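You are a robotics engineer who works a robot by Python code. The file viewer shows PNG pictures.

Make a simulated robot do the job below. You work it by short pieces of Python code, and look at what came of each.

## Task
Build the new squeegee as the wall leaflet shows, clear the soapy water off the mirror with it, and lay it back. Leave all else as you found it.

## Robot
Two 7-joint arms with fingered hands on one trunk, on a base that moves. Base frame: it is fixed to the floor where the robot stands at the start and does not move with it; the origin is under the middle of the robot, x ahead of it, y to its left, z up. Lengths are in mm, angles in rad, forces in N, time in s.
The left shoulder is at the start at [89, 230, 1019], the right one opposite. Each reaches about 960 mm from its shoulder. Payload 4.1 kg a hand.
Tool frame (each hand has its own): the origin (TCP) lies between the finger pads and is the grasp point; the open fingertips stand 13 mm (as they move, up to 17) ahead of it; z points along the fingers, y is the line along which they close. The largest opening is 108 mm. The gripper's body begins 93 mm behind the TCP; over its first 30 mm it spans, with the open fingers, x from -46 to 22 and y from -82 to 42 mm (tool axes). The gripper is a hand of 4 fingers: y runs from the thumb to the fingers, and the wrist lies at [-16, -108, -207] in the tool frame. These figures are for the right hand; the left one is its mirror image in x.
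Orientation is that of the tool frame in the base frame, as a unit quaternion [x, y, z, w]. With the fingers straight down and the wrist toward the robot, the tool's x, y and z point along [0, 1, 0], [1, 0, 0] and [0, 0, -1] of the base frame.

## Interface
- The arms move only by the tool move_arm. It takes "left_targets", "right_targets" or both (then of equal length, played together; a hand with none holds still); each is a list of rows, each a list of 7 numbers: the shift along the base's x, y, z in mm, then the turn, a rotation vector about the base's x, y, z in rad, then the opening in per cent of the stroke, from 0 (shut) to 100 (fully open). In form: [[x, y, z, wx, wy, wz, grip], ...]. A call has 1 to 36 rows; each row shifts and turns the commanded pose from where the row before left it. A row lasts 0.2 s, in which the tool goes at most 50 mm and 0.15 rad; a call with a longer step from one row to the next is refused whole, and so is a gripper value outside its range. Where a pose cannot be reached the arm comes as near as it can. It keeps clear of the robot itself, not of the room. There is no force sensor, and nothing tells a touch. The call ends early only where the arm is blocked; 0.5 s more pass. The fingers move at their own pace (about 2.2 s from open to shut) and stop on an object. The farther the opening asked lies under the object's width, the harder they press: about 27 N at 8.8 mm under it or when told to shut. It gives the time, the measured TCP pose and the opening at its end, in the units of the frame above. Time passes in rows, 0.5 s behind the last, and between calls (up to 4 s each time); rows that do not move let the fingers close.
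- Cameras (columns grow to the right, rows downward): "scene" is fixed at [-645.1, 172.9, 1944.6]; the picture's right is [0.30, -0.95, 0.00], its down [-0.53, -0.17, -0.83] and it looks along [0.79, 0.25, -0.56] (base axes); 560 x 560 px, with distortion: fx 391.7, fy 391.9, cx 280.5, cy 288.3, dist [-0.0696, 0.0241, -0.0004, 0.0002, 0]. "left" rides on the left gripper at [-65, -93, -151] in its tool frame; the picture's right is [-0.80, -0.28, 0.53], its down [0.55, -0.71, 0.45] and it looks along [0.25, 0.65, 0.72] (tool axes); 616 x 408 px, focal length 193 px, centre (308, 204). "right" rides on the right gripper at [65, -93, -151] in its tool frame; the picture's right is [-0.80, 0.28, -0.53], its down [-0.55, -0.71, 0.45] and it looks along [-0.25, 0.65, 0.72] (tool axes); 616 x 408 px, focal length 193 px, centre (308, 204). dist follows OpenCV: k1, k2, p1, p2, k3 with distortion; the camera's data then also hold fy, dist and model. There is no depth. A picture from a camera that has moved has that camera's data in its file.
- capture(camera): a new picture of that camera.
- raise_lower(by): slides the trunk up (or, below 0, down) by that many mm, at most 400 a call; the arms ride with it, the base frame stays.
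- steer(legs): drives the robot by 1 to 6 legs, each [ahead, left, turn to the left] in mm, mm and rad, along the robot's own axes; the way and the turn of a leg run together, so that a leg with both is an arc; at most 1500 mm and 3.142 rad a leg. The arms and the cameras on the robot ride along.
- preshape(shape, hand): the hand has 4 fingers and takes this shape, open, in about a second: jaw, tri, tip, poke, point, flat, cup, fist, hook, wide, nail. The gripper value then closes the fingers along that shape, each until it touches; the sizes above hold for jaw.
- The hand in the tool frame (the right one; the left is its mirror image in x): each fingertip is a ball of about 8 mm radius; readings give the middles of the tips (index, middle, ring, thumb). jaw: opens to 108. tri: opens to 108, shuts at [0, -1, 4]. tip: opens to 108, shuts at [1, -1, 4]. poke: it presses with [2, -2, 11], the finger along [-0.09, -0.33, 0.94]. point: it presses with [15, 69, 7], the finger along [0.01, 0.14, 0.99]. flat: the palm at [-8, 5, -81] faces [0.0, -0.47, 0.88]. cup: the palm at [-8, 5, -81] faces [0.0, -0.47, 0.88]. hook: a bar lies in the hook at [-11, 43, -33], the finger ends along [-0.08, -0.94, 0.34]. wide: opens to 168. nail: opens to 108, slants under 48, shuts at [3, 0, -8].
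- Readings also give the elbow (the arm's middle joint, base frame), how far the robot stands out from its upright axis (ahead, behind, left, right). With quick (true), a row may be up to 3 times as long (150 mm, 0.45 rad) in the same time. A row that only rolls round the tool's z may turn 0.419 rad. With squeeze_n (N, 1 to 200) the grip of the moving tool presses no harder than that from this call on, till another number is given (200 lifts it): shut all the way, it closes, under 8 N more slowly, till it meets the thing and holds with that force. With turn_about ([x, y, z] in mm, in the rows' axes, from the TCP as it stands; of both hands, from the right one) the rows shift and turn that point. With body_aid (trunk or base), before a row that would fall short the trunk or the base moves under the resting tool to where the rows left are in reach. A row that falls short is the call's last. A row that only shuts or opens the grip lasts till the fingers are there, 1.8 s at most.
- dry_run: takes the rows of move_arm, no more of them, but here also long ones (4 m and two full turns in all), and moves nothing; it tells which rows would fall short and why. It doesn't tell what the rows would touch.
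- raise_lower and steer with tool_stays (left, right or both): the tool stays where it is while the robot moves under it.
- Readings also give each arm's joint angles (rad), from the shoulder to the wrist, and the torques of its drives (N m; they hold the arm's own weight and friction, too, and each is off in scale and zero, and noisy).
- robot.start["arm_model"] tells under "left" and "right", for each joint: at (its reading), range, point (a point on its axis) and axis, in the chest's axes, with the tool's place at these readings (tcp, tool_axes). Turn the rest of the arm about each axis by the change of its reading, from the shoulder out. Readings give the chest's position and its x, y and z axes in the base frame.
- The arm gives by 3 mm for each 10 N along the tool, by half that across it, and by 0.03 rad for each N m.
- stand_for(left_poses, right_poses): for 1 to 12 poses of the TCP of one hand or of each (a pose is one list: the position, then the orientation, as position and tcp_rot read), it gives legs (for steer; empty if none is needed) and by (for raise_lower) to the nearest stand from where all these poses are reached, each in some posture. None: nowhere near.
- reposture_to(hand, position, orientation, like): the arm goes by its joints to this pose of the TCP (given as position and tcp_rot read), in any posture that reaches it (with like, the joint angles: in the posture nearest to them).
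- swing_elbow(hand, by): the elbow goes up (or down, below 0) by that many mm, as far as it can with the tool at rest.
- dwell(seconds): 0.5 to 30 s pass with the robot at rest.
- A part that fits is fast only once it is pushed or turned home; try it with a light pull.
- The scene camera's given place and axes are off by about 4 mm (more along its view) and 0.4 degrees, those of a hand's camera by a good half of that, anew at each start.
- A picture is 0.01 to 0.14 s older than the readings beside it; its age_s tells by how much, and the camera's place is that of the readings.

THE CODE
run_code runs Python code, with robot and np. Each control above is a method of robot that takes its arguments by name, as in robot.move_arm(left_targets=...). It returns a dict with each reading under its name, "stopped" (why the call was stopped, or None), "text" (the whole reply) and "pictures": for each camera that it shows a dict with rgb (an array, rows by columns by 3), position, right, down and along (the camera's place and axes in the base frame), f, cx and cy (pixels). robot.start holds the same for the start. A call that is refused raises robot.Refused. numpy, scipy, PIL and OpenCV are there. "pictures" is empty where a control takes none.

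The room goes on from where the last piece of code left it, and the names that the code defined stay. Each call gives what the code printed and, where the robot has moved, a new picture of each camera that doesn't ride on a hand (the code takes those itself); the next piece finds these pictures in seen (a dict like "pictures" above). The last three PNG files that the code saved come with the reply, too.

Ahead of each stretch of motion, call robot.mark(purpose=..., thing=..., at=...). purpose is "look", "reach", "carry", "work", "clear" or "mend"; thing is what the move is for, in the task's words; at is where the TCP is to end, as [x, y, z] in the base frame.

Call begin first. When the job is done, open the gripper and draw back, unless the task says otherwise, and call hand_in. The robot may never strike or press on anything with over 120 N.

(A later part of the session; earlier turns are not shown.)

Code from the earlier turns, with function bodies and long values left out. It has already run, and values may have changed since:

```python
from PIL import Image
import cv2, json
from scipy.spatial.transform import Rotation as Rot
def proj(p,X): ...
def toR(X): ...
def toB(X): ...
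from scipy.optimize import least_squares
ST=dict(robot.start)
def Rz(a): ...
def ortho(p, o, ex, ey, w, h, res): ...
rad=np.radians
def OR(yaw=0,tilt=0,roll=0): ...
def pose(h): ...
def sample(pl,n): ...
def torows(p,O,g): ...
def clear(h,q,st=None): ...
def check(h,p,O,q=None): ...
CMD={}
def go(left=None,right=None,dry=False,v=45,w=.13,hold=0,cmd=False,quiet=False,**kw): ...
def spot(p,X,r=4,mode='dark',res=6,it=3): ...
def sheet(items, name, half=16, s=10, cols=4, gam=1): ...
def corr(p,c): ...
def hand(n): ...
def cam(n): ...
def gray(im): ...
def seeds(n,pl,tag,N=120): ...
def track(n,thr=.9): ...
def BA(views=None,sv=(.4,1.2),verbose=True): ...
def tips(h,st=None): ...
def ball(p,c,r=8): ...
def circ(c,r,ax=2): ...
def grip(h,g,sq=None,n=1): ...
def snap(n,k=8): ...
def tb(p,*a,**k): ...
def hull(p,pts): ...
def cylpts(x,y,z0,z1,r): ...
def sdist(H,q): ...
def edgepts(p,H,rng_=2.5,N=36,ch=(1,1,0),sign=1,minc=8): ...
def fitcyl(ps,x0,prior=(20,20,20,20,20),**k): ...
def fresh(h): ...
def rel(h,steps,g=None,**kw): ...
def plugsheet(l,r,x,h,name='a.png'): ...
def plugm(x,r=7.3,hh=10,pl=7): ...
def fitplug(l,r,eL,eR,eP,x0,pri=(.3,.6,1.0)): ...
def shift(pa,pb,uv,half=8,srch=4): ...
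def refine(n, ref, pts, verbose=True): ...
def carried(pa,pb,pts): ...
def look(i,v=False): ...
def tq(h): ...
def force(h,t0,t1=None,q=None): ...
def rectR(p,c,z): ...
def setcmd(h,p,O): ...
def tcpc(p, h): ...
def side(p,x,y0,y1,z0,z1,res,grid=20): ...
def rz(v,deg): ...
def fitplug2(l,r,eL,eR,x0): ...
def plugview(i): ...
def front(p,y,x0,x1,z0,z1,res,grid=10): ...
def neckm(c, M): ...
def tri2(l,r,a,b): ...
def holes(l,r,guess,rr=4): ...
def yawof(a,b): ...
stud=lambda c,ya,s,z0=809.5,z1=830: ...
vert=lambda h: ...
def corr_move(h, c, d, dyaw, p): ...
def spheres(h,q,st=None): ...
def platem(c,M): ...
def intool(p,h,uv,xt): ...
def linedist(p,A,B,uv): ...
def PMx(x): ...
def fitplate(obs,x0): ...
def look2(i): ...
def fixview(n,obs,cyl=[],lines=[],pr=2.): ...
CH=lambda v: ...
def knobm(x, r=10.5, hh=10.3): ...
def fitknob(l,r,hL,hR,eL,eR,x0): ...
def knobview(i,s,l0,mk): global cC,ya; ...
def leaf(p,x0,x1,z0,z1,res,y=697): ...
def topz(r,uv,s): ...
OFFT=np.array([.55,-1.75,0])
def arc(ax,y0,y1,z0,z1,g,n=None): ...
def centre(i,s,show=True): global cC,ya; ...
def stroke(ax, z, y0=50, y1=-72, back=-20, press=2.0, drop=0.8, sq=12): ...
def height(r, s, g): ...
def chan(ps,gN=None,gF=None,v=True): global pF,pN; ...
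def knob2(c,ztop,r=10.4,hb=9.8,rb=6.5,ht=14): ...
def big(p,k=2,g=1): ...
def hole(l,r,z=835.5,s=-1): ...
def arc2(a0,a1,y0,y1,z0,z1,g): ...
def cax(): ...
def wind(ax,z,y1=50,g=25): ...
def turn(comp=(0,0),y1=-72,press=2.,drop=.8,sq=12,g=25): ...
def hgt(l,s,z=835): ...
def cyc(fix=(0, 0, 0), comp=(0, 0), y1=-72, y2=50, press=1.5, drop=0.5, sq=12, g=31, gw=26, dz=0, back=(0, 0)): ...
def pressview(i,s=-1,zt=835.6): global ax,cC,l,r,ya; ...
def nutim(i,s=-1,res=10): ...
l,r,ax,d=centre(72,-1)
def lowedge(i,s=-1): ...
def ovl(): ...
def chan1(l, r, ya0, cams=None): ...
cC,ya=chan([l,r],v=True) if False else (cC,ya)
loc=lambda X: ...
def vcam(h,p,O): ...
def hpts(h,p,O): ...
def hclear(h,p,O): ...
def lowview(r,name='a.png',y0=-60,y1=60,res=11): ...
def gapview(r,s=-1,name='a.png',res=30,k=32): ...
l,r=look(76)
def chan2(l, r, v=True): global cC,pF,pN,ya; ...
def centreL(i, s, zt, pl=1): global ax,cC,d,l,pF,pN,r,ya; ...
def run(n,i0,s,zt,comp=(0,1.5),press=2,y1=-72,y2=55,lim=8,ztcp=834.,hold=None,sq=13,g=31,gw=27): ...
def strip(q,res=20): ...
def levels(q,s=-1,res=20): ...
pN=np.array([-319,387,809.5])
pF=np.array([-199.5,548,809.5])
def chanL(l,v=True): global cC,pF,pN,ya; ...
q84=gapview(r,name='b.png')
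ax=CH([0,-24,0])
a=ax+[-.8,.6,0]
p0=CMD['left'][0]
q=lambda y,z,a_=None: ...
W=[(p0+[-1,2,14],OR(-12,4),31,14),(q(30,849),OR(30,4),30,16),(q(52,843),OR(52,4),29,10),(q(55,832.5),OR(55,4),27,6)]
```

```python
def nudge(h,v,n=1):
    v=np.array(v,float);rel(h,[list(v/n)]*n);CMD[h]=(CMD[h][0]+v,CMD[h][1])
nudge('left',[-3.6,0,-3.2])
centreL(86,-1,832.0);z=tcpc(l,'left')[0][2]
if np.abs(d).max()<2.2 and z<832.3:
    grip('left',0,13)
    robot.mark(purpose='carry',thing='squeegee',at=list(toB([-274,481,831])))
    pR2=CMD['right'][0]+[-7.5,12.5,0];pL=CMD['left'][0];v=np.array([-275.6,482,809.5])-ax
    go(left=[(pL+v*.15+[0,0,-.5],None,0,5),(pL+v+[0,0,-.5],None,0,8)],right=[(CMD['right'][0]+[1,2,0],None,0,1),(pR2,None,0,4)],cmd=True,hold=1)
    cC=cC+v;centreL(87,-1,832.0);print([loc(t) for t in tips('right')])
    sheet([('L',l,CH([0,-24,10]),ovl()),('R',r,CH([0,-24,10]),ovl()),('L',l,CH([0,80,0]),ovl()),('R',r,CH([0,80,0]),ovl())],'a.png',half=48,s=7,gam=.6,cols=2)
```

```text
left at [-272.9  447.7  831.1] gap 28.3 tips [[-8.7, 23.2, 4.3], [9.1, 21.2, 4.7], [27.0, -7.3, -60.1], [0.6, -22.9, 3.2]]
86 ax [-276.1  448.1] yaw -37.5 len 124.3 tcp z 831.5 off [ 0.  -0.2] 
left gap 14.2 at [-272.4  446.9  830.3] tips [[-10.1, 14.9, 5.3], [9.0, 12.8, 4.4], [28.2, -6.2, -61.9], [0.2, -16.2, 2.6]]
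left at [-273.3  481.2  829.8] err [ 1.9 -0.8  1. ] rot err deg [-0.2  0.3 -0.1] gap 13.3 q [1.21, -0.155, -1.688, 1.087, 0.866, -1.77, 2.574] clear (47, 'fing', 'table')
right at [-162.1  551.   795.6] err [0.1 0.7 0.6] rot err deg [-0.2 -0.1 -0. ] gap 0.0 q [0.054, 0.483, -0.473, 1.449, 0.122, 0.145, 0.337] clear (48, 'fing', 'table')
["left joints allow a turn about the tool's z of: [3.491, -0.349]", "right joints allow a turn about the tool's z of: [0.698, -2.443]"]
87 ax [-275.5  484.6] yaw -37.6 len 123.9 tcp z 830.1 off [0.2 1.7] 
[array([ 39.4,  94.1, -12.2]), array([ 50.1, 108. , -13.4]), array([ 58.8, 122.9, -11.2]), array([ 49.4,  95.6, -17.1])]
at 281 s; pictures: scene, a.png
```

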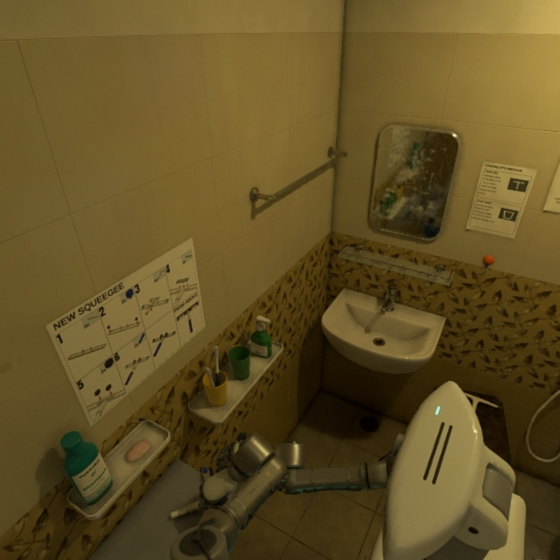

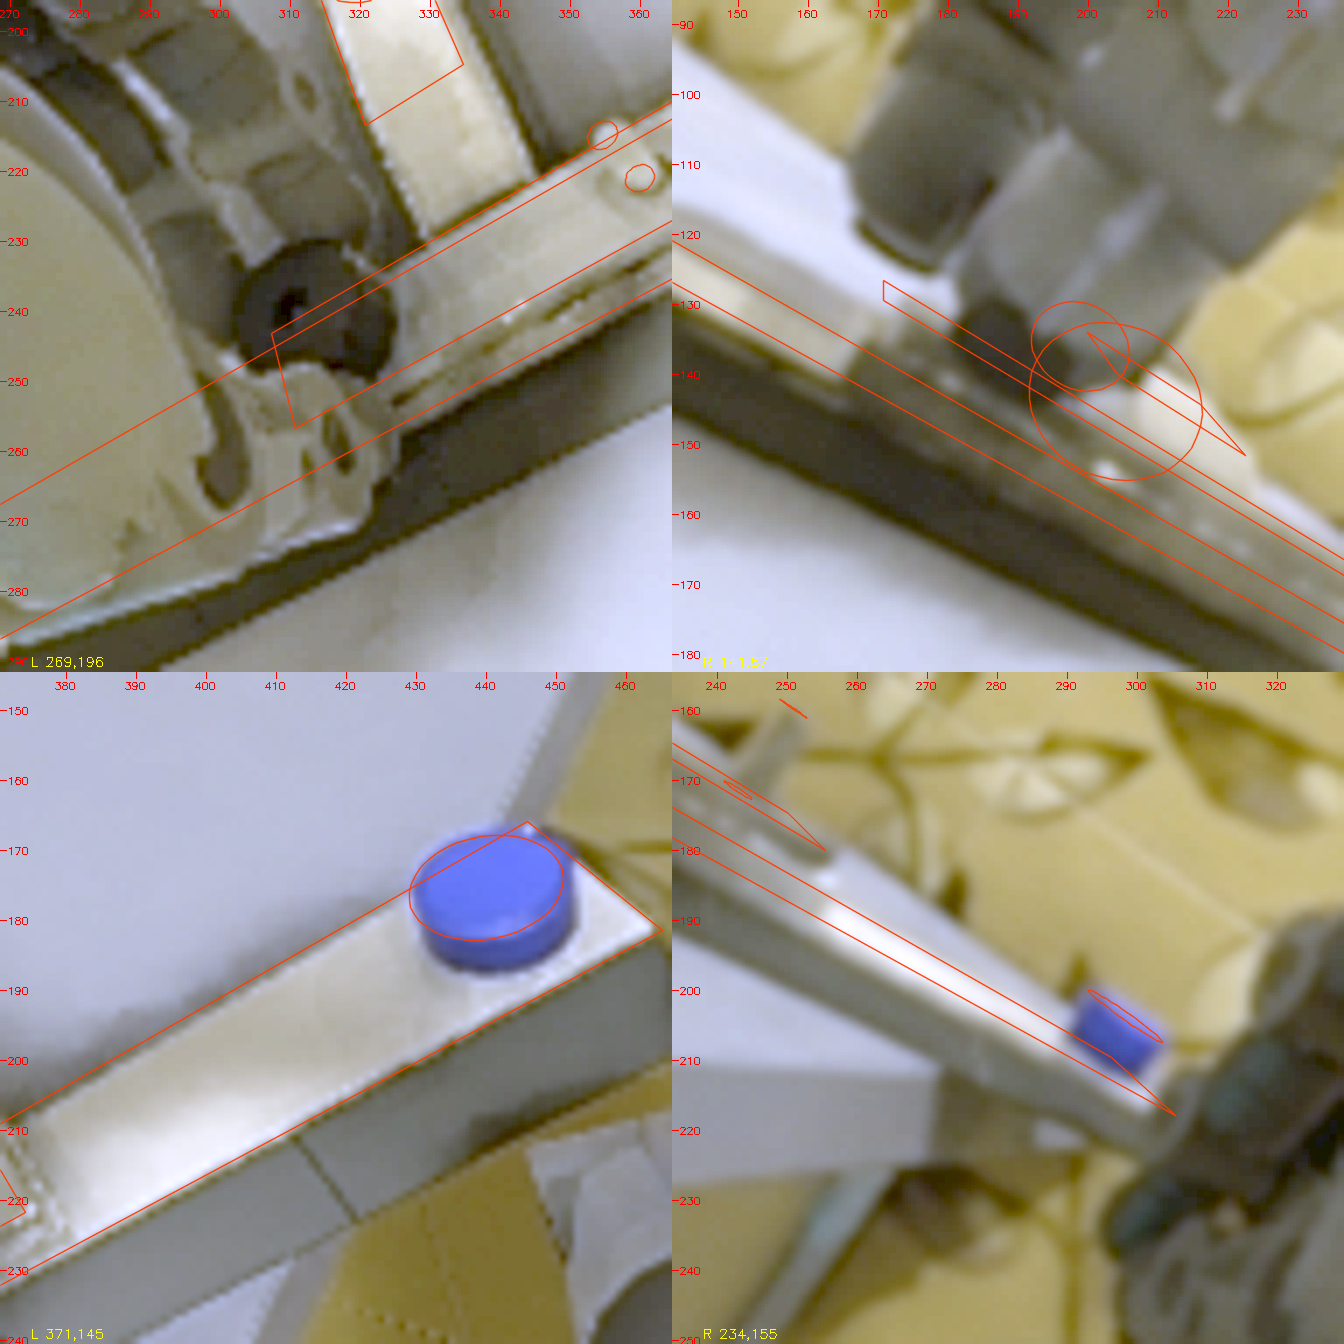

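```python
def twist(ang,about,dz=0,shift_=(0,0)):
    p,O=CMD['left'];n=int(np.ceil(abs(ang)/8.5));c=p+np.r_[(about-tcpc(l,'left')[0])[:2],0]
    W=[(c+rz(p-c,ang*k/n)+np.r_[shift_,dz]*k/n,Rz(rad(ang*k/n))@O,0) for k in range(1,n+1)]
    go(left=W,cmd=True,w=.15,quiet=True,hold=1)
def feel():
    p,O=tcpc(l,'left');print(' nut in tool',(np.r_[ax[:2],828]-p)@O,'tips',ST['left_fingertips'][:2],ST['left_fingertips'][3],'\n tqL',tq('left'),'tqR',tq('right'),'R index',ST['right_fingertips'][0])
feel()
robot.mark(purpose='work',thing='thumb nut',at=list(toB([ax[0],ax[1],830])))
twist(-35,ax);ya-=3;cC=ax-rz([0,-24,0],ya)
centreL(88,-1,832.0);feel()
sheet([('L',l,CH([0,-24,10]),ovl()),('R',r,CH([0,-24,10]),ovl()),('L',l,CH([0,80,0]),ovl()),('R',r,CH([0,80,0]),ovl())],'a.png',half=48,s=7,gam=.6,cols=2)
```

```text
nut in tool [-1.   2.4  2.3] tips [[-9.9, 14.8, 4.8], [9.6, 11.8, 4.3]] [-0.1, -16.2, 2.8] 
 tqL [17.1  0.9  6.7  2.4 -1.4 -0.5  0. ] tqR [10.9  7.1  4.2 10.8 -0.4  1.4  0.2] R index [7.9, 6.2, 3.8]
["left joints allow a turn about the tool's z of: [2.967, -1.047]"]
88 ax [-274.3  485.4] yaw -42.3 len 124.0 tcp z 829.8 off [2.5 3. ] 
 nut in tool [-2.8  3.6  2.1] tips [[-8.5, 17.0, 5.2], [9.4, 10.2, 4.8]] [0.0, -14.3, 2.0] 
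 tqL [17.5  2.4  8.3  2.1 -1.4 -0.2  0. ] tqR [11.2  6.4  4.5 11.7 -0.5  1.6  0.2] R index [7.9, 6.2, 3.8]
at 283 s; pictures: scene, a.png
```

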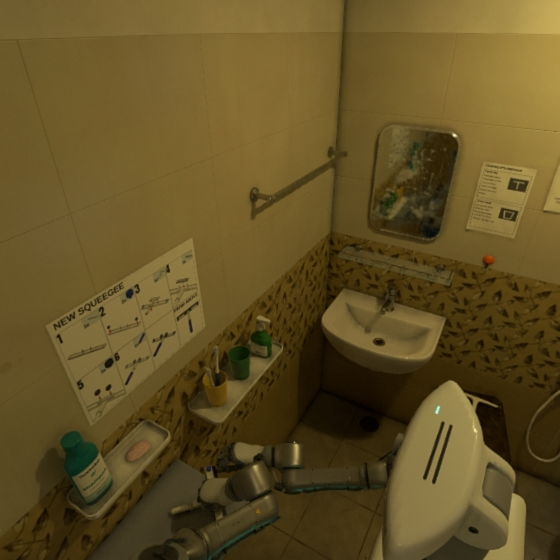

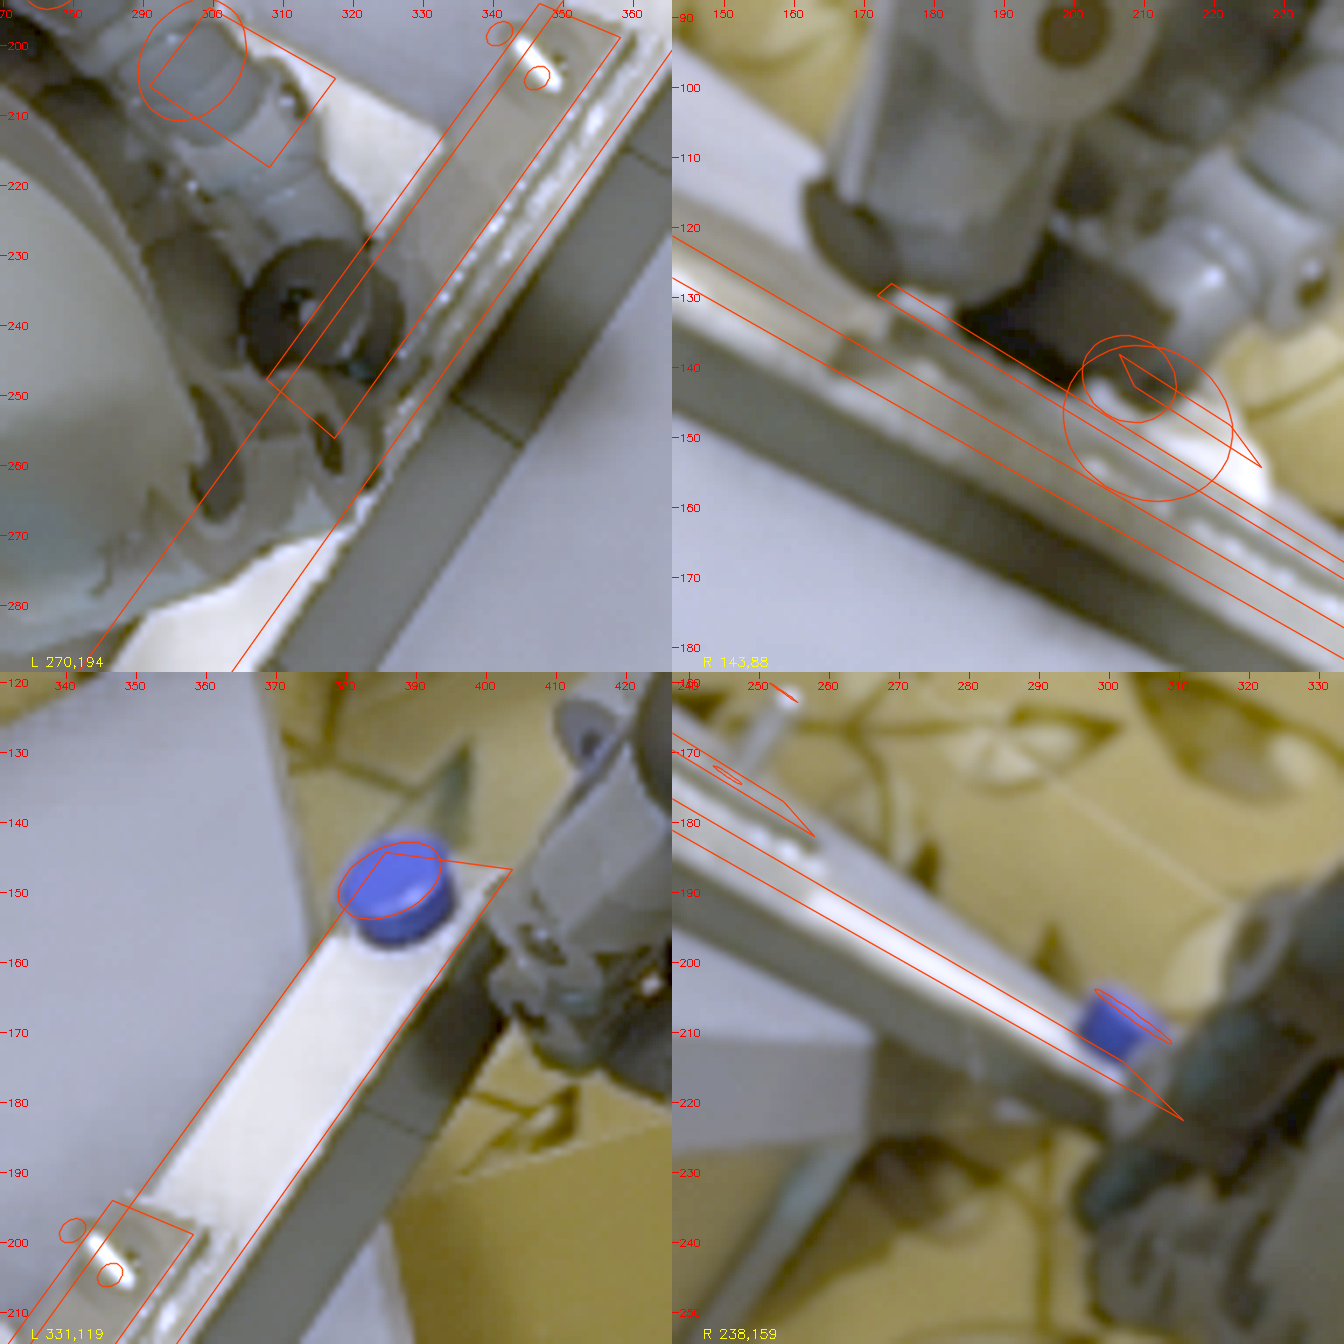

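```python
a49,a52=cam('L49'),cam('L52')
Image.fromarray(np.hstack([tb(a49,-700,-510,430,545,820,3.5,grid=20),tb(a52,-700,-510,430,545,820,3.5,grid=20)])).save('a.png')
Image.fromarray(np.vstack([big(a49),big(cam('L50'))])).save('b.png')
N2=np.array([-587.3,507.8,820.])
for yw in(-55,-30):
    O=OR(yw,4);t=np.r_[(N2+rz([.6,-2.2,0],yw))[:2],819.3];print(yw,t);go(left=[(t+[0,0,36],O,26),(t,O,26)],dry=True)
```

```text
-55 [-588.8  506.   819.3]
left model end q [1.08, 0.96, -1.88, 1.53, -0.34, 0.02, 1.66] err 0.0 elbow [-892.  274. 1229.] min clear (33, 'fing', 'table', [-589.0, 506.0, 819.0])
11 rows ['every row is in reach']
-30 [-587.9  505.6  819.3]
left model end q [1.17, 0.93, -2.06, 1.7, -0.24, -0.45, 1.98] err 0.0 elbow [-879.  290. 1248.] min clear (33, 'fing', 'table', [-588.0, 506.0, 819.0])
8 rows ['every row is in reach']
at 283 s; pictures: scene, a.png, b.png
```

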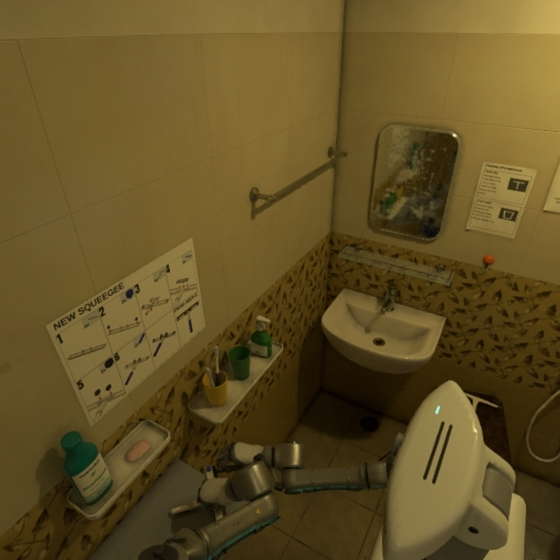

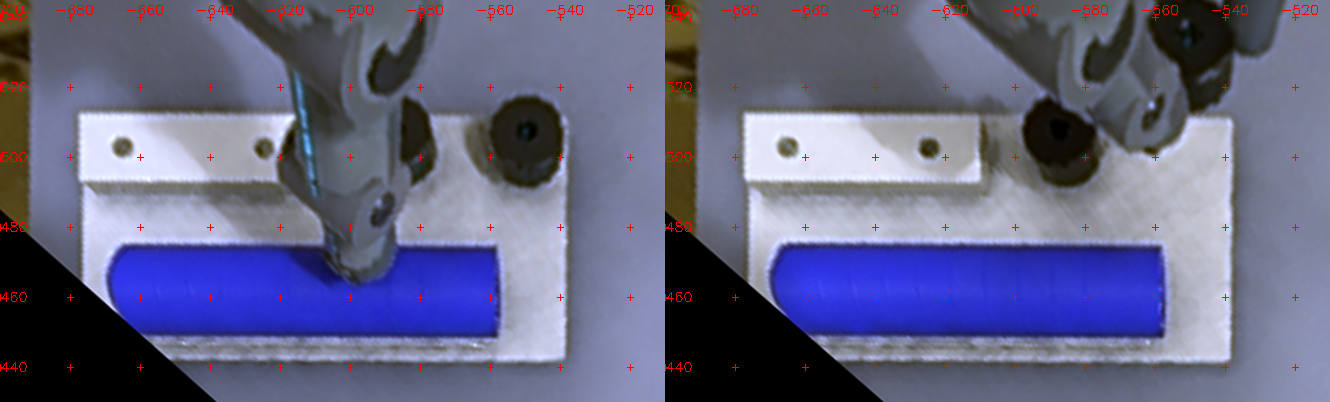

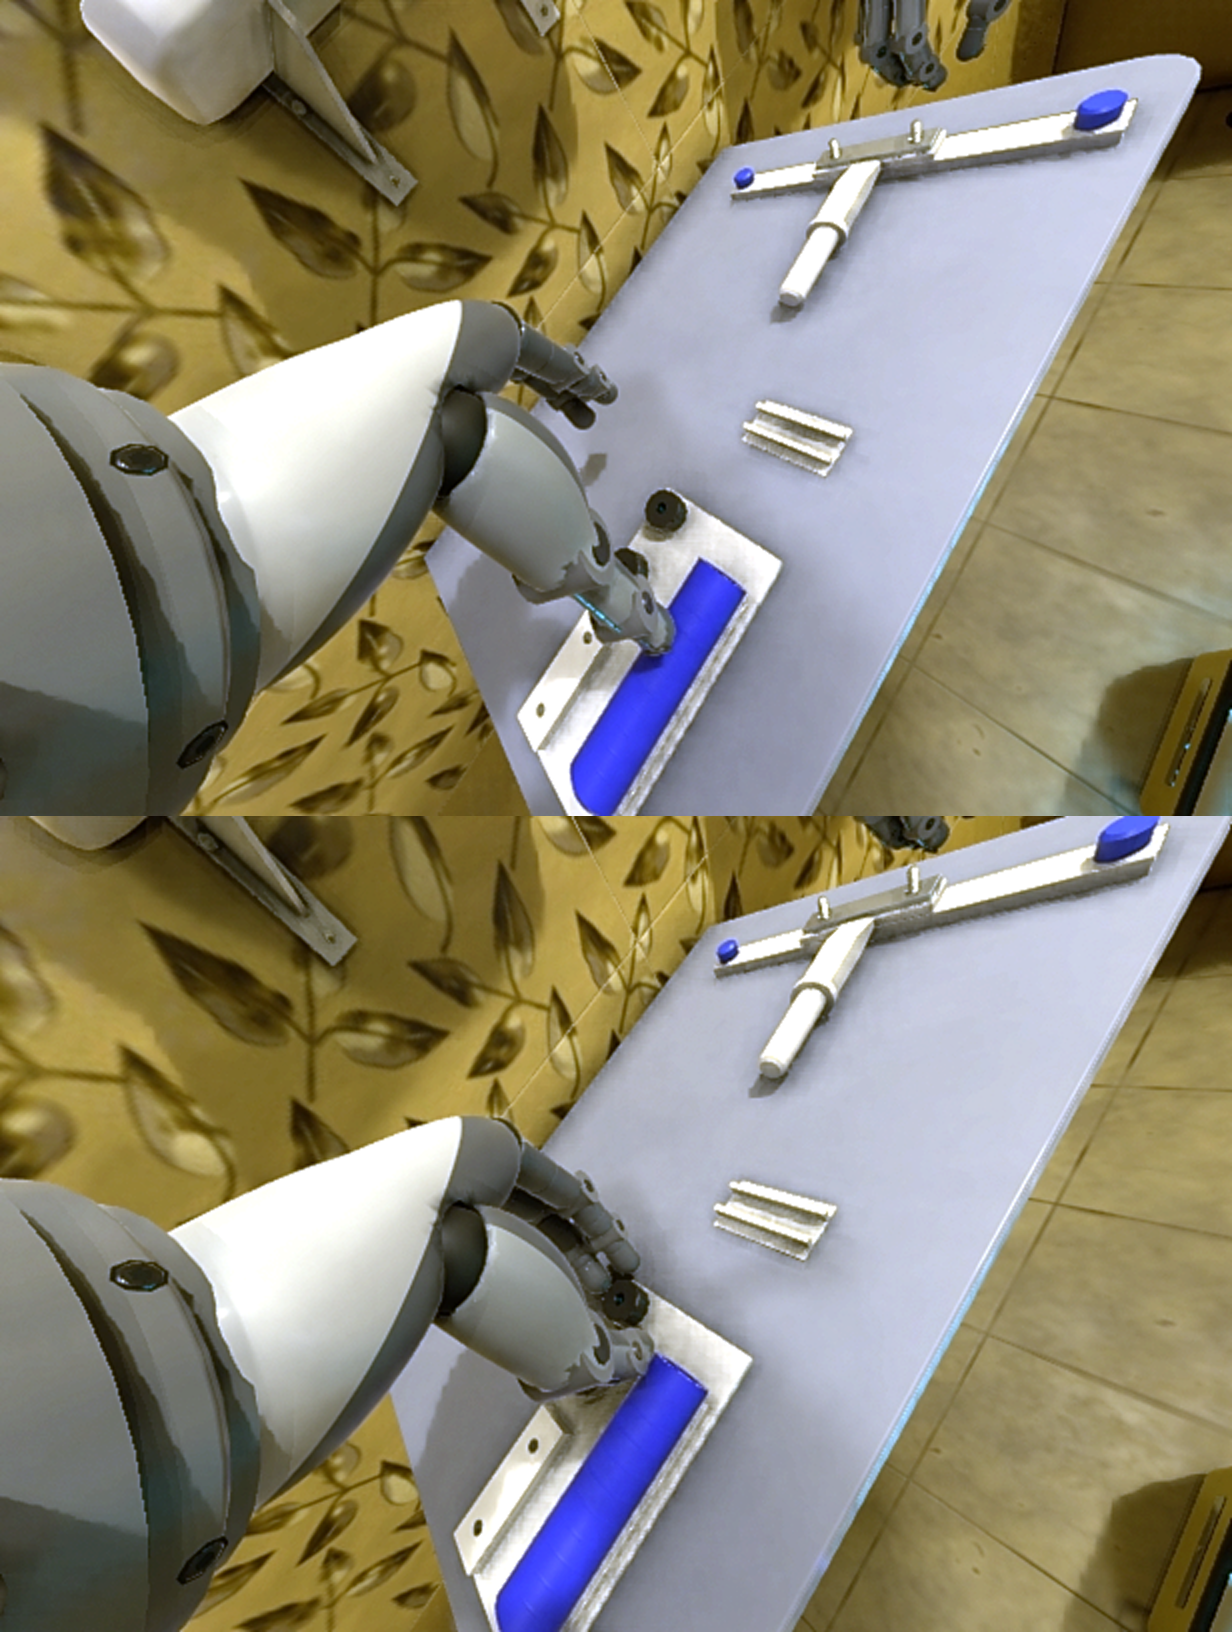

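```python
robot.mark(purpose='clear',thing='thumb nut',at=list(toB(CMD['left'][0]+[0,0,30])))
nudge('left',[0,0,.5]);grip('left',29)
O=OR(20,4);t2=np.r_[(N2+rz([.6,-1.8,0],20))[:2],820.]
robot.mark(purpose='reach',thing='second thumb nut',at=list(toB(t2)))
p0=CMD['left'][0]
go(left=[(p0+[0,0,22],O,29,14),(p0+[-40,4,42],O,27,32),(t2+[50,-3,52],O,23),(t2+[6,0,38],O,21,30),(t2+[0,0,24],O,21,14)],cmd=True,hold=1)
l,r=look(89);p,Oc=tcpc(l,'left');X=spot(l,N2,3.5,it=5)[1];print('tcp',p,'nut',X,'off',(X+rz(OFFT,20)-p)[:2])
Image.fromarray(big(l)).save('b.png');sheet([('L',l,N2,knobm(np.r_[X,0,0])[:4])],'a.png',half=40,s=8,gam=.6)
```

```text
left at [-275.1  480.1  830.3] gap 13.6 tips [[-8.5, 17.0, 5.2], [8.2, 10.8, 3.6], [27.8, -4.7, -71.3], [-0.2, -13.4, 3.2]]
left gap 33.3 at [-275.1  480.   830.1] tips [[-8.7, 23.4, 3.7], [9.0, 23.1, 3.1], [27.2, -6.7, -60.1], [1.7, -23.9, 3.5]]
left at [-585.6  506.5  844. ] err [0.5 0.2 0. ] rot err deg [-0.2  0.  -0. ] gap 23.4 q [1.213, 0.789, -1.984, 1.936, 0.33, -1.286, 2.313] clear (62, 'fing', 'table')
["left joints allow a turn about the tool's z of: [6.283, -1.396]"]
tcp [-586.1  506.9  844.5] nut [-588.5  507.6  820. ] off [-1.2 -0.8]
at 288 s; pictures: scene, b.png, a.png
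```

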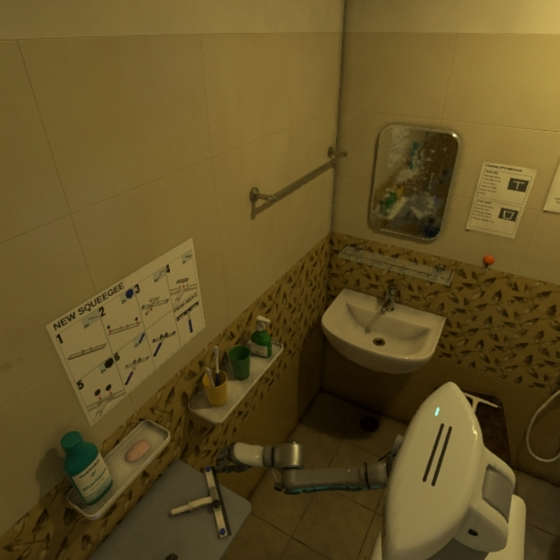

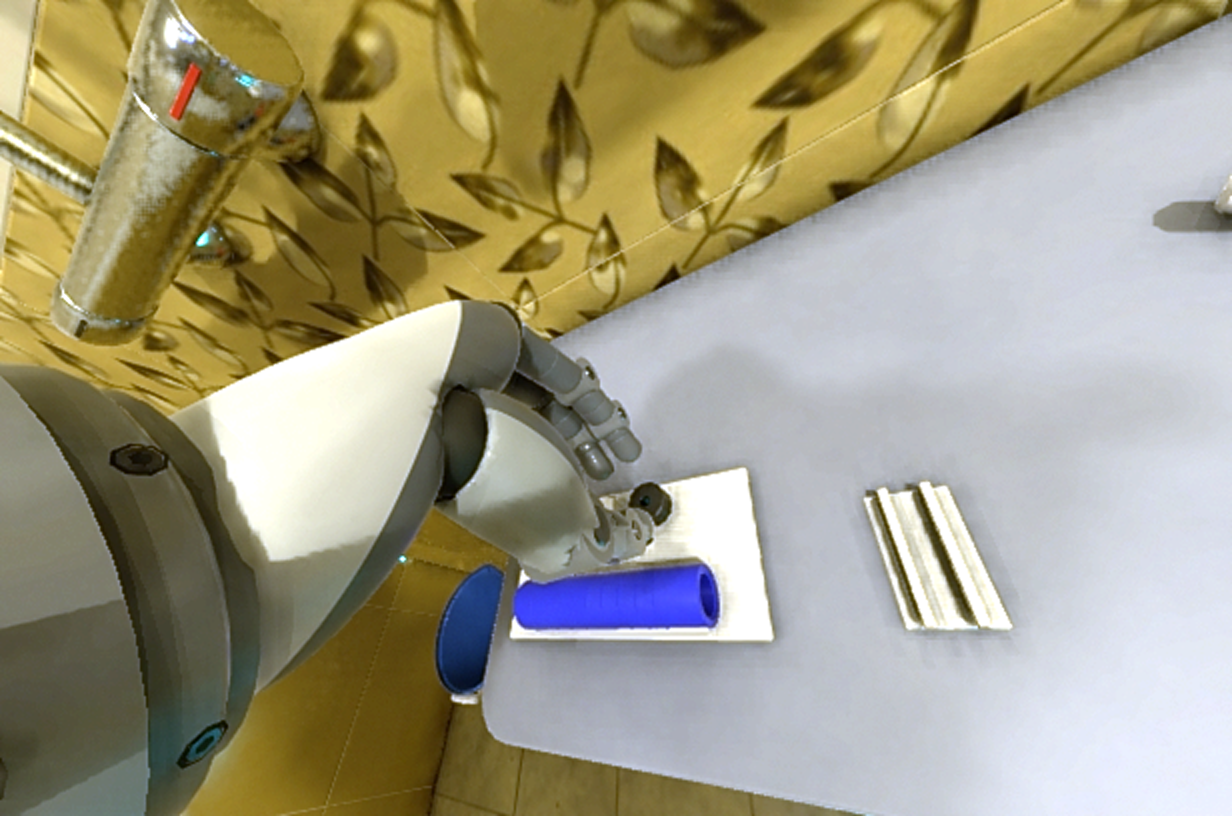

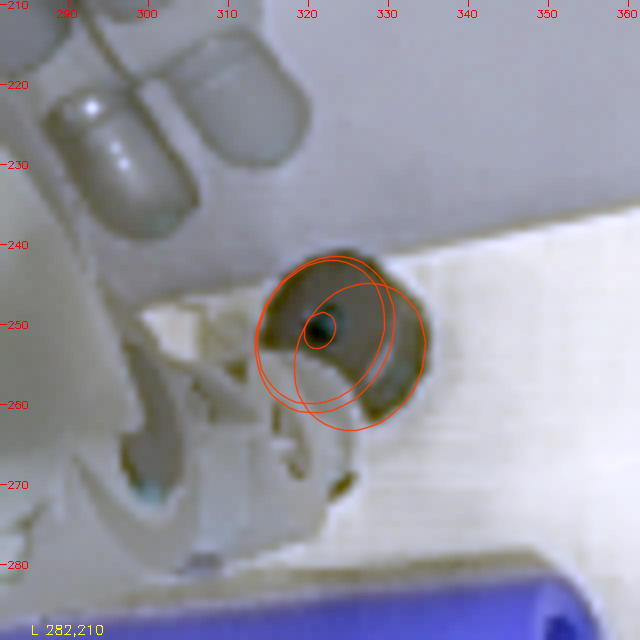

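```python
r89=r
p0=CMD['left'][0]
go(left=[(p0+[-1,0,-14],None,21,8),(p0+[-1,0,-24.5],None,21,5)],cmd=True,hold=1)
l,r=look(90);p,Oc=tcpc(l,'left');X=spot(l,N2,3.5,it=5)[1];dd=(X+rz(OFFT,20)-p)[:2];print('tcp',p,'nut',X,'off',dd);l90=l
if np.abs(dd).max()<2.5 and p[2]<821.5:
    grip('left',0,10)
    l91,_=look(91)
    robot.mark(purpose='carry',thing='second thumb nut',at=list(toB(CH([0,24,25]))))
    p0=CMD['left'][0];go(left=[(p0+[0,0,8],None,0,8),(p0+[0,0,30],None,0,12)],cmd=True)
    l,r=look(92);print(ST['left_fingertips'])
    sheet([('90',l90,(312,243)),('91',l91,(312,243)),('92',l,(312,243))],'a.png',half=32,s=7,gam=.6)
    Image.fromarray(big(l)).save('b.png')
```

```text
left at [-586.3  506.3  820.4] err [0.8 0.  0.9] rot err deg [-0.2  0.  -0. ] gap 23.4 q [1.178, 0.757, -1.998, 1.878, 0.302, -1.262, 2.33] clear (37, 'fing', 'table')
["left joints allow a turn about the tool's z of: [6.283, -1.396]"]
tcp [-585.6  506.1  820.8] nut [-587.8  508.4  820. ] off [-1.   0.8]
left gap 16.4 at [-586.3  506.3  820.5] tips [[-8.9, 16.1, 4.0], [8.8, 15.3, 4.3], [27.0, -7.8, -61.9], [0.9, -16.0, 3.3]]
left at [-585.6  505.7  850.2] err [ 1.6 -0.6  0.7] rot err deg [-0.2  0.  -0. ] gap 14.1 q [1.232, 0.796, -1.991, 1.957, 0.34, -1.292, 2.32] clear (67, 'fing', 'table')
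["left joints allow a turn about the tool's z of: [6.283, -1.222]"]
[[-9.3, 15.3, 3.6], [9.7, 14.5, 4.1], [26.2, -5.6, -70.3], [0.9, -16.0, 3.3]]
at 293 s; pictures: scene, a.png, b.png
```

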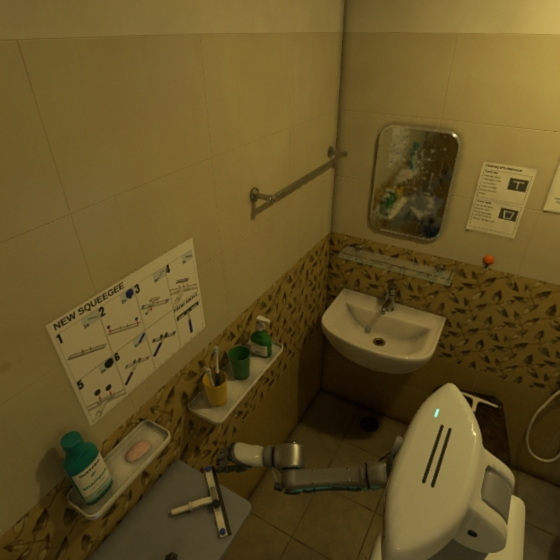

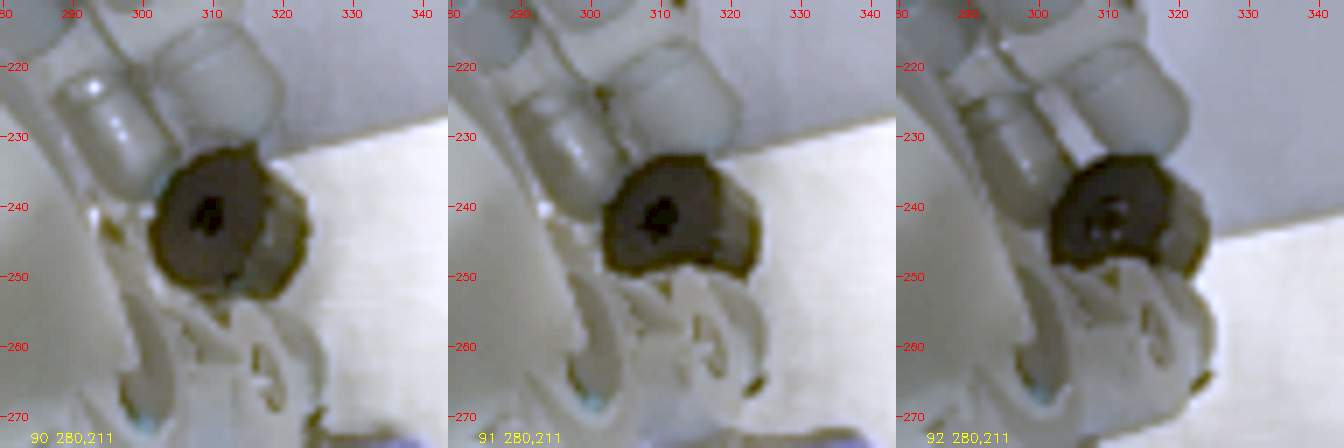

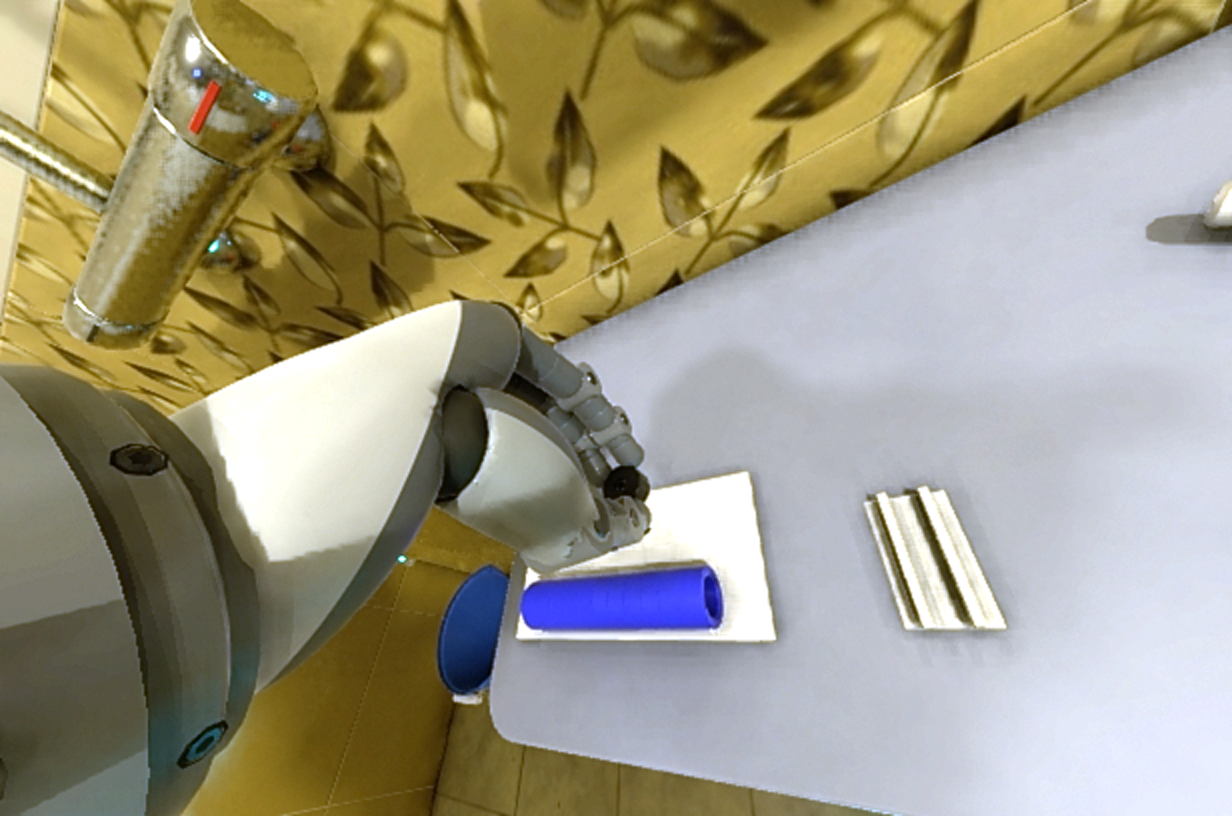

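```python
p,Oc=tcpc(l91,'left');X=spot(l91,N2,3.5,it=5)[1];NT=(X-p)@Oc;print('nut top in tool',NT, 'rot of hand vs cmd',np.degrees(Rot.from_matrix(Oc@OR(20,4).T).as_rotvec()))
st=CH([0,24,0])+[.8,-.8,0];O=OR(55,4);hov=np.r_[st[:2],858.6]-O@NT;print(st,hov)
robot.mark(purpose='carry',thing='second thumb nut',at=list(toB(hov-[0,0,24])))
p0=CMD['left'][0]
W=[(p0+[35,2,16],OR(24,4),0,30),(hov+[-50,0,8],OR(50,4),0,42),(hov+[-8,0,2],O,0,25),(hov,O,0,10)]
go(left=W,cmd=True,dry=True)
go(left=W,cmd=True,hold=1)
l,r=look(93);p,Oc=tcpc(l,'left');nt=p+Oc@NT;print('tcp',p,'nut top',nt)
k2=knob2(nt,nt[2],ht=14.6)
sheet([('L',l,CH([0,24,25]),k2+stud(cC,ya,1,817.5)),('R',r,CH([0,24,25]),k2+stud(cC,ya,1,817.5))],'a.png',half=34,s=10,gam=.6,cols=2)
Image.fromarray(np.vstack([big(l),big(r)])).save('b.png')
```

```text
nut top in tool [0.9 2.1 1. ] rot of hand vs cmd [-0.3  0.1 -0. ]
[-241.2  520.1  809.5] [-238.9  519.6  859.4]
left model end q [1.31, -0.31, -1.71, 0.76, 0.98, -1.66, 2.42] err 0.0 elbow [-435.  287. 1173.] min clear (39, 'cam', 'cupshelf', [-239.0, 520.0, 859.0])
11 rows ['every row is in reach']
left at [-236.7  519.9  861.2] err [2.3 0.3 1.8] rot err deg [ 0.1 -0.  -0.4] gap 13.2 q [1.306, -0.298, -1.688, 0.782, 0.948, -1.676, 2.426] clear (43, 'cam', 'cupshelf')
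["left joints allow a turn about the tool's z of: [2.967, 0.0]"]
tcp [-237.4  520.1  860.3] nut top [-239.7  520.6  859.5]
at 296 s; pictures: scene, a.png, b.png
```

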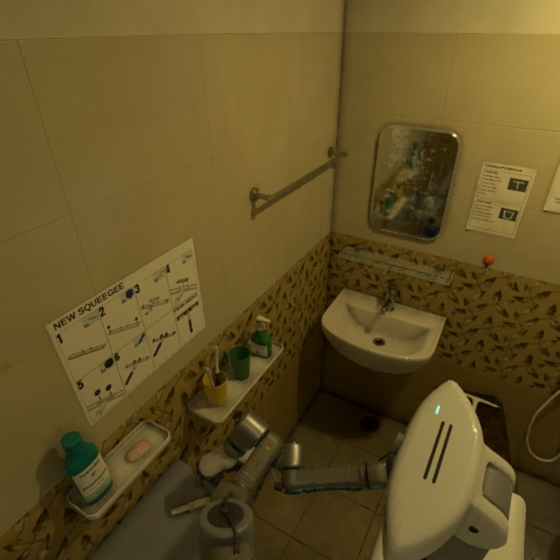

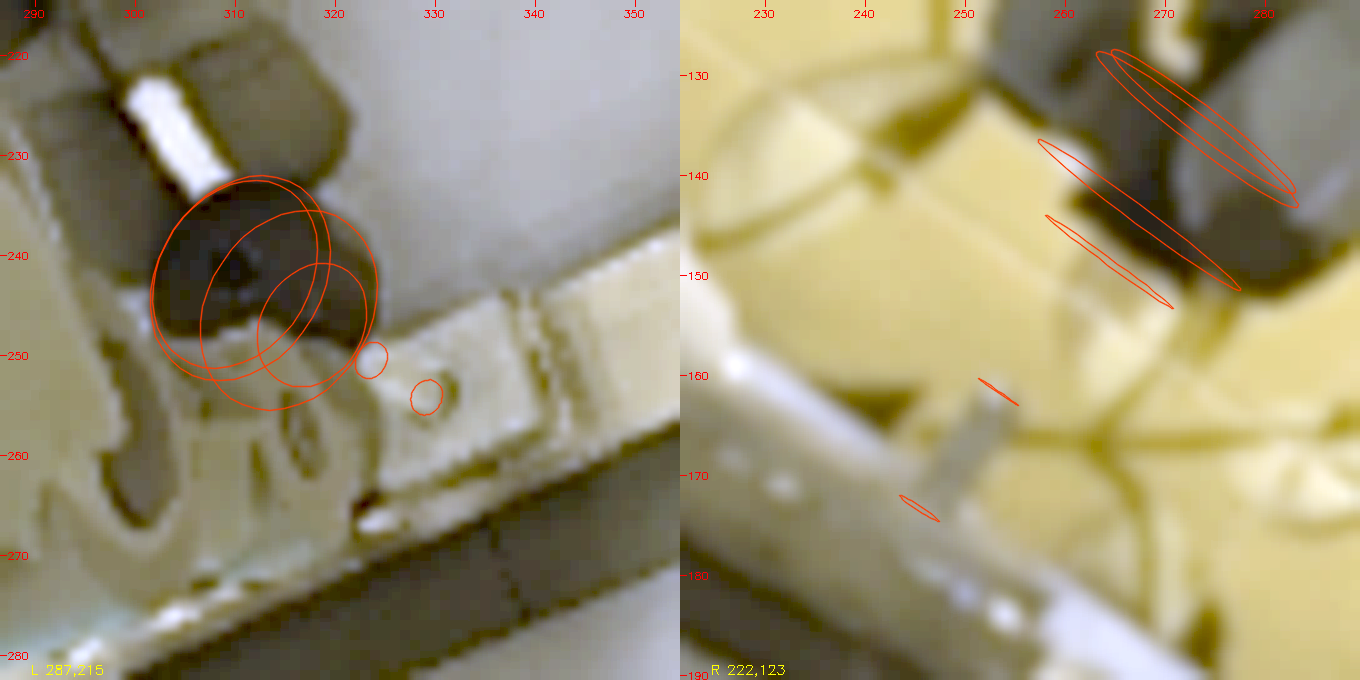

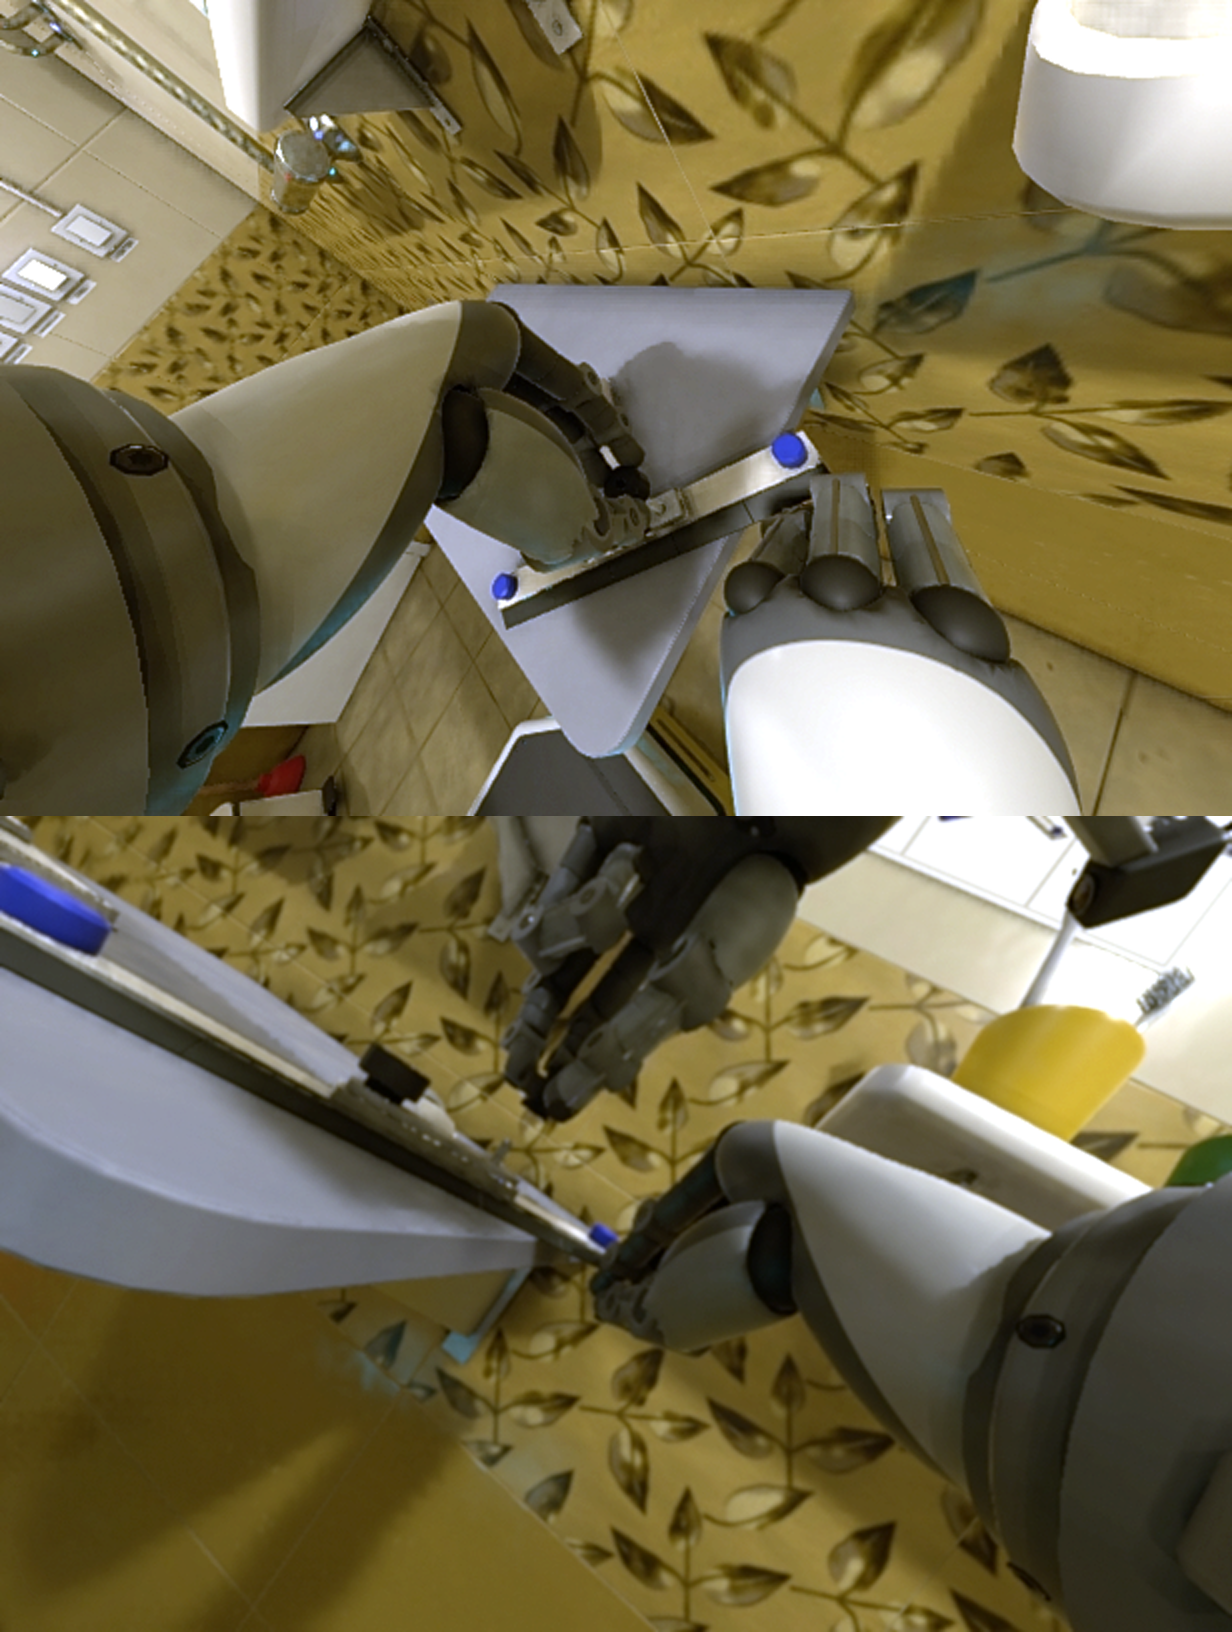

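```python
pN,pF=CH([0,-99,0]),CH([0,99,0]);chanL(l);c1=CH([0,24,0]);print('stud by left',c1)
cC,ya=chan([l,r]);print('stud by both',CH([0,24,0]))
def nutpos(l,r,hL,bR):
    s=least_squares(lambda x:np.r_[proj(l,toB(x))[0]-hL,proj(r,toB(x-[0,0,14.6]))[0]-bR],nt);print('nut top',s.x,s.fun.round(2));return s.x
hL=spot(l,nt,3.2,it=4)[0];print(hL)
n_=nutpos(l,r,hL,(266.3,147.0))
s=least_squares(lambda x:np.r_[proj(l,toB([x[0],x[1],817.5]))[0]-(329.6,254.2),proj(r,toB(x))[0]-(253.3,161.7)],CH([0,24,20]));print('stud',s.x,s.fun.round(2))
def vcut(q,a,name=None,w=20,z0=812,z1=864,res=14):
    d_=toR(q['position'])-a;d_[2]=0;d_/=np.linalg.norm(d_);ey=np.array([-d_[1],d_[0],0])
    im=ortho(q,np.r_[(a-ey*w)[:2],z1],ey,[0,0,-1],2*w,z1-z0,res).astype(float);o=np.ascontiguousarray(((im/[1,.85,.45]/np.percentile(im[...,0],99)).clip(0,1)**.55*255).astype(np.uint8))
    for z in range(z0,z1,2): y=int((z1-z)*res);cv2.line(o,(0,y),(10,y),(255,0,0),1);cv2.putText(o,str(z),(12,y+4),0,.35,(255,0,0))
    for x in(-6.5,0,6.5): 
        for y in range(0,o.shape[0],20): cv2.line(o,(int((w+x)*res),y),(int((w+x)*res),y+4),(255,0,0),1)
    print('right in the cut is',ey);return o
a=CH([0,24,0]);Image.fromarray(np.hstack([vcut(r,a),vcut(l,a)])).save('a.png')
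```

```text
channel [-256.8  502.8  809.5] yaw -40.14 len 198.0
stud by left [-241.3  521.2  809.5]
 channel [-256.6  503.   809.5] yaw -40.14 len 197.7
stud by both [-241.2  521.3  809.5]
[309.6 241.5]
nut top [-238.8  520.4  861.5] [-0.4 -0.   0.1  0.3]
stud [-241.7  521.1  830. ] [-0.3 -0.   0.2  0.1]
right in the cut is [0.9 0.5 0. ]
right in the cut is [0.1 1.  0. ]
at 296 s; pictures: a.png
```

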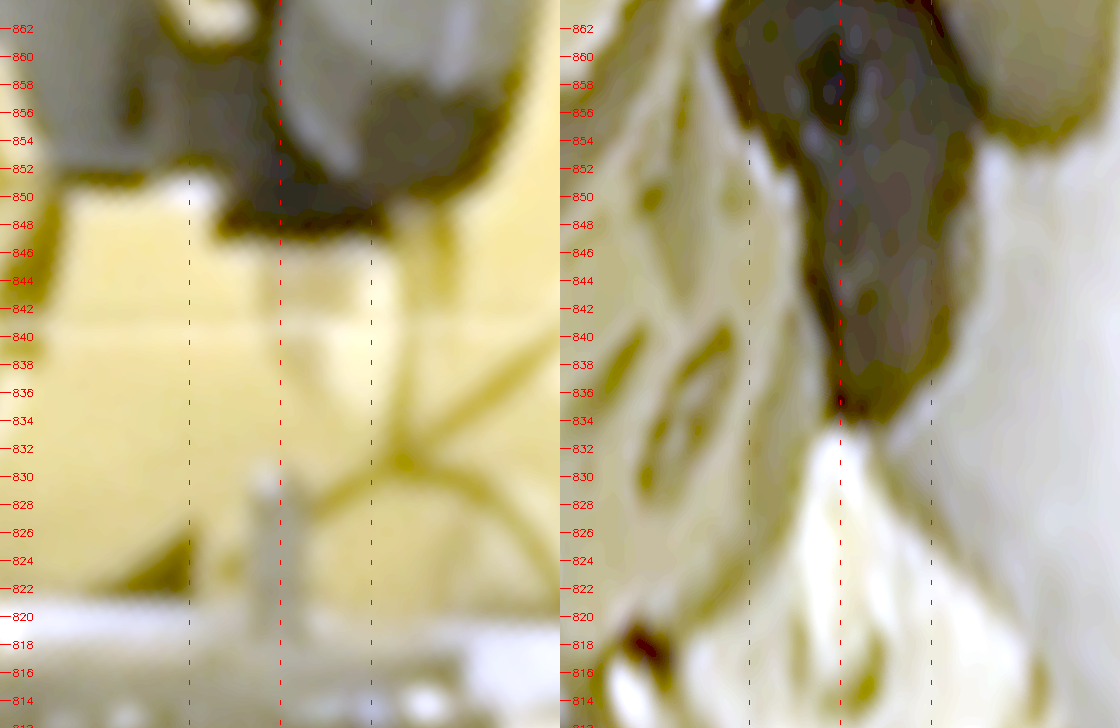

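```python
p0=CMD['left'][0]
go(left=[(p0+[-2.4,.8,-7],None,0,5),(p0+[-2.4,.8,-14],None,0,4)],cmd=True,hold=1)
l,r=look(94);p,Oc=tcpc(l,'left');nt=p+Oc@NT;print('tcp',p,'nut top',nt,'hole',spot(l,nt,3.2,it=4)[0]);cC,ya=chan([l,r])
a=CH([0,24,0]);Image.fromarray(np.hstack([vcut(r,a),vcut(l,a)])).save('a.png');print(a)
```

```text
left at [-241.2  519.6  847.3] err [ 0.1 -0.7  1.9] rot err deg [ 0.1 -0.  -0.2] gap 13.2 q [1.279, -0.319, -1.709, 0.728, 0.939, -1.642, 2.412] clear (40, 'cam', 'cupshelf')
["left joints allow a turn about the tool's z of: [2.967, 0.0]"]
tcp [-240.8  520.8  846. ] nut top [-243.1  521.3  845.2] hole [309.5 241.3]
 channel [-256.7  502.9  809.5] yaw -40.17 len 197.7
right in the cut is [0.9 0.5 0. ]
right in the cut is [0.1 1.  0. ]
[-241.2  521.3  809.5]
at 298 s; pictures: scene, a.png
```

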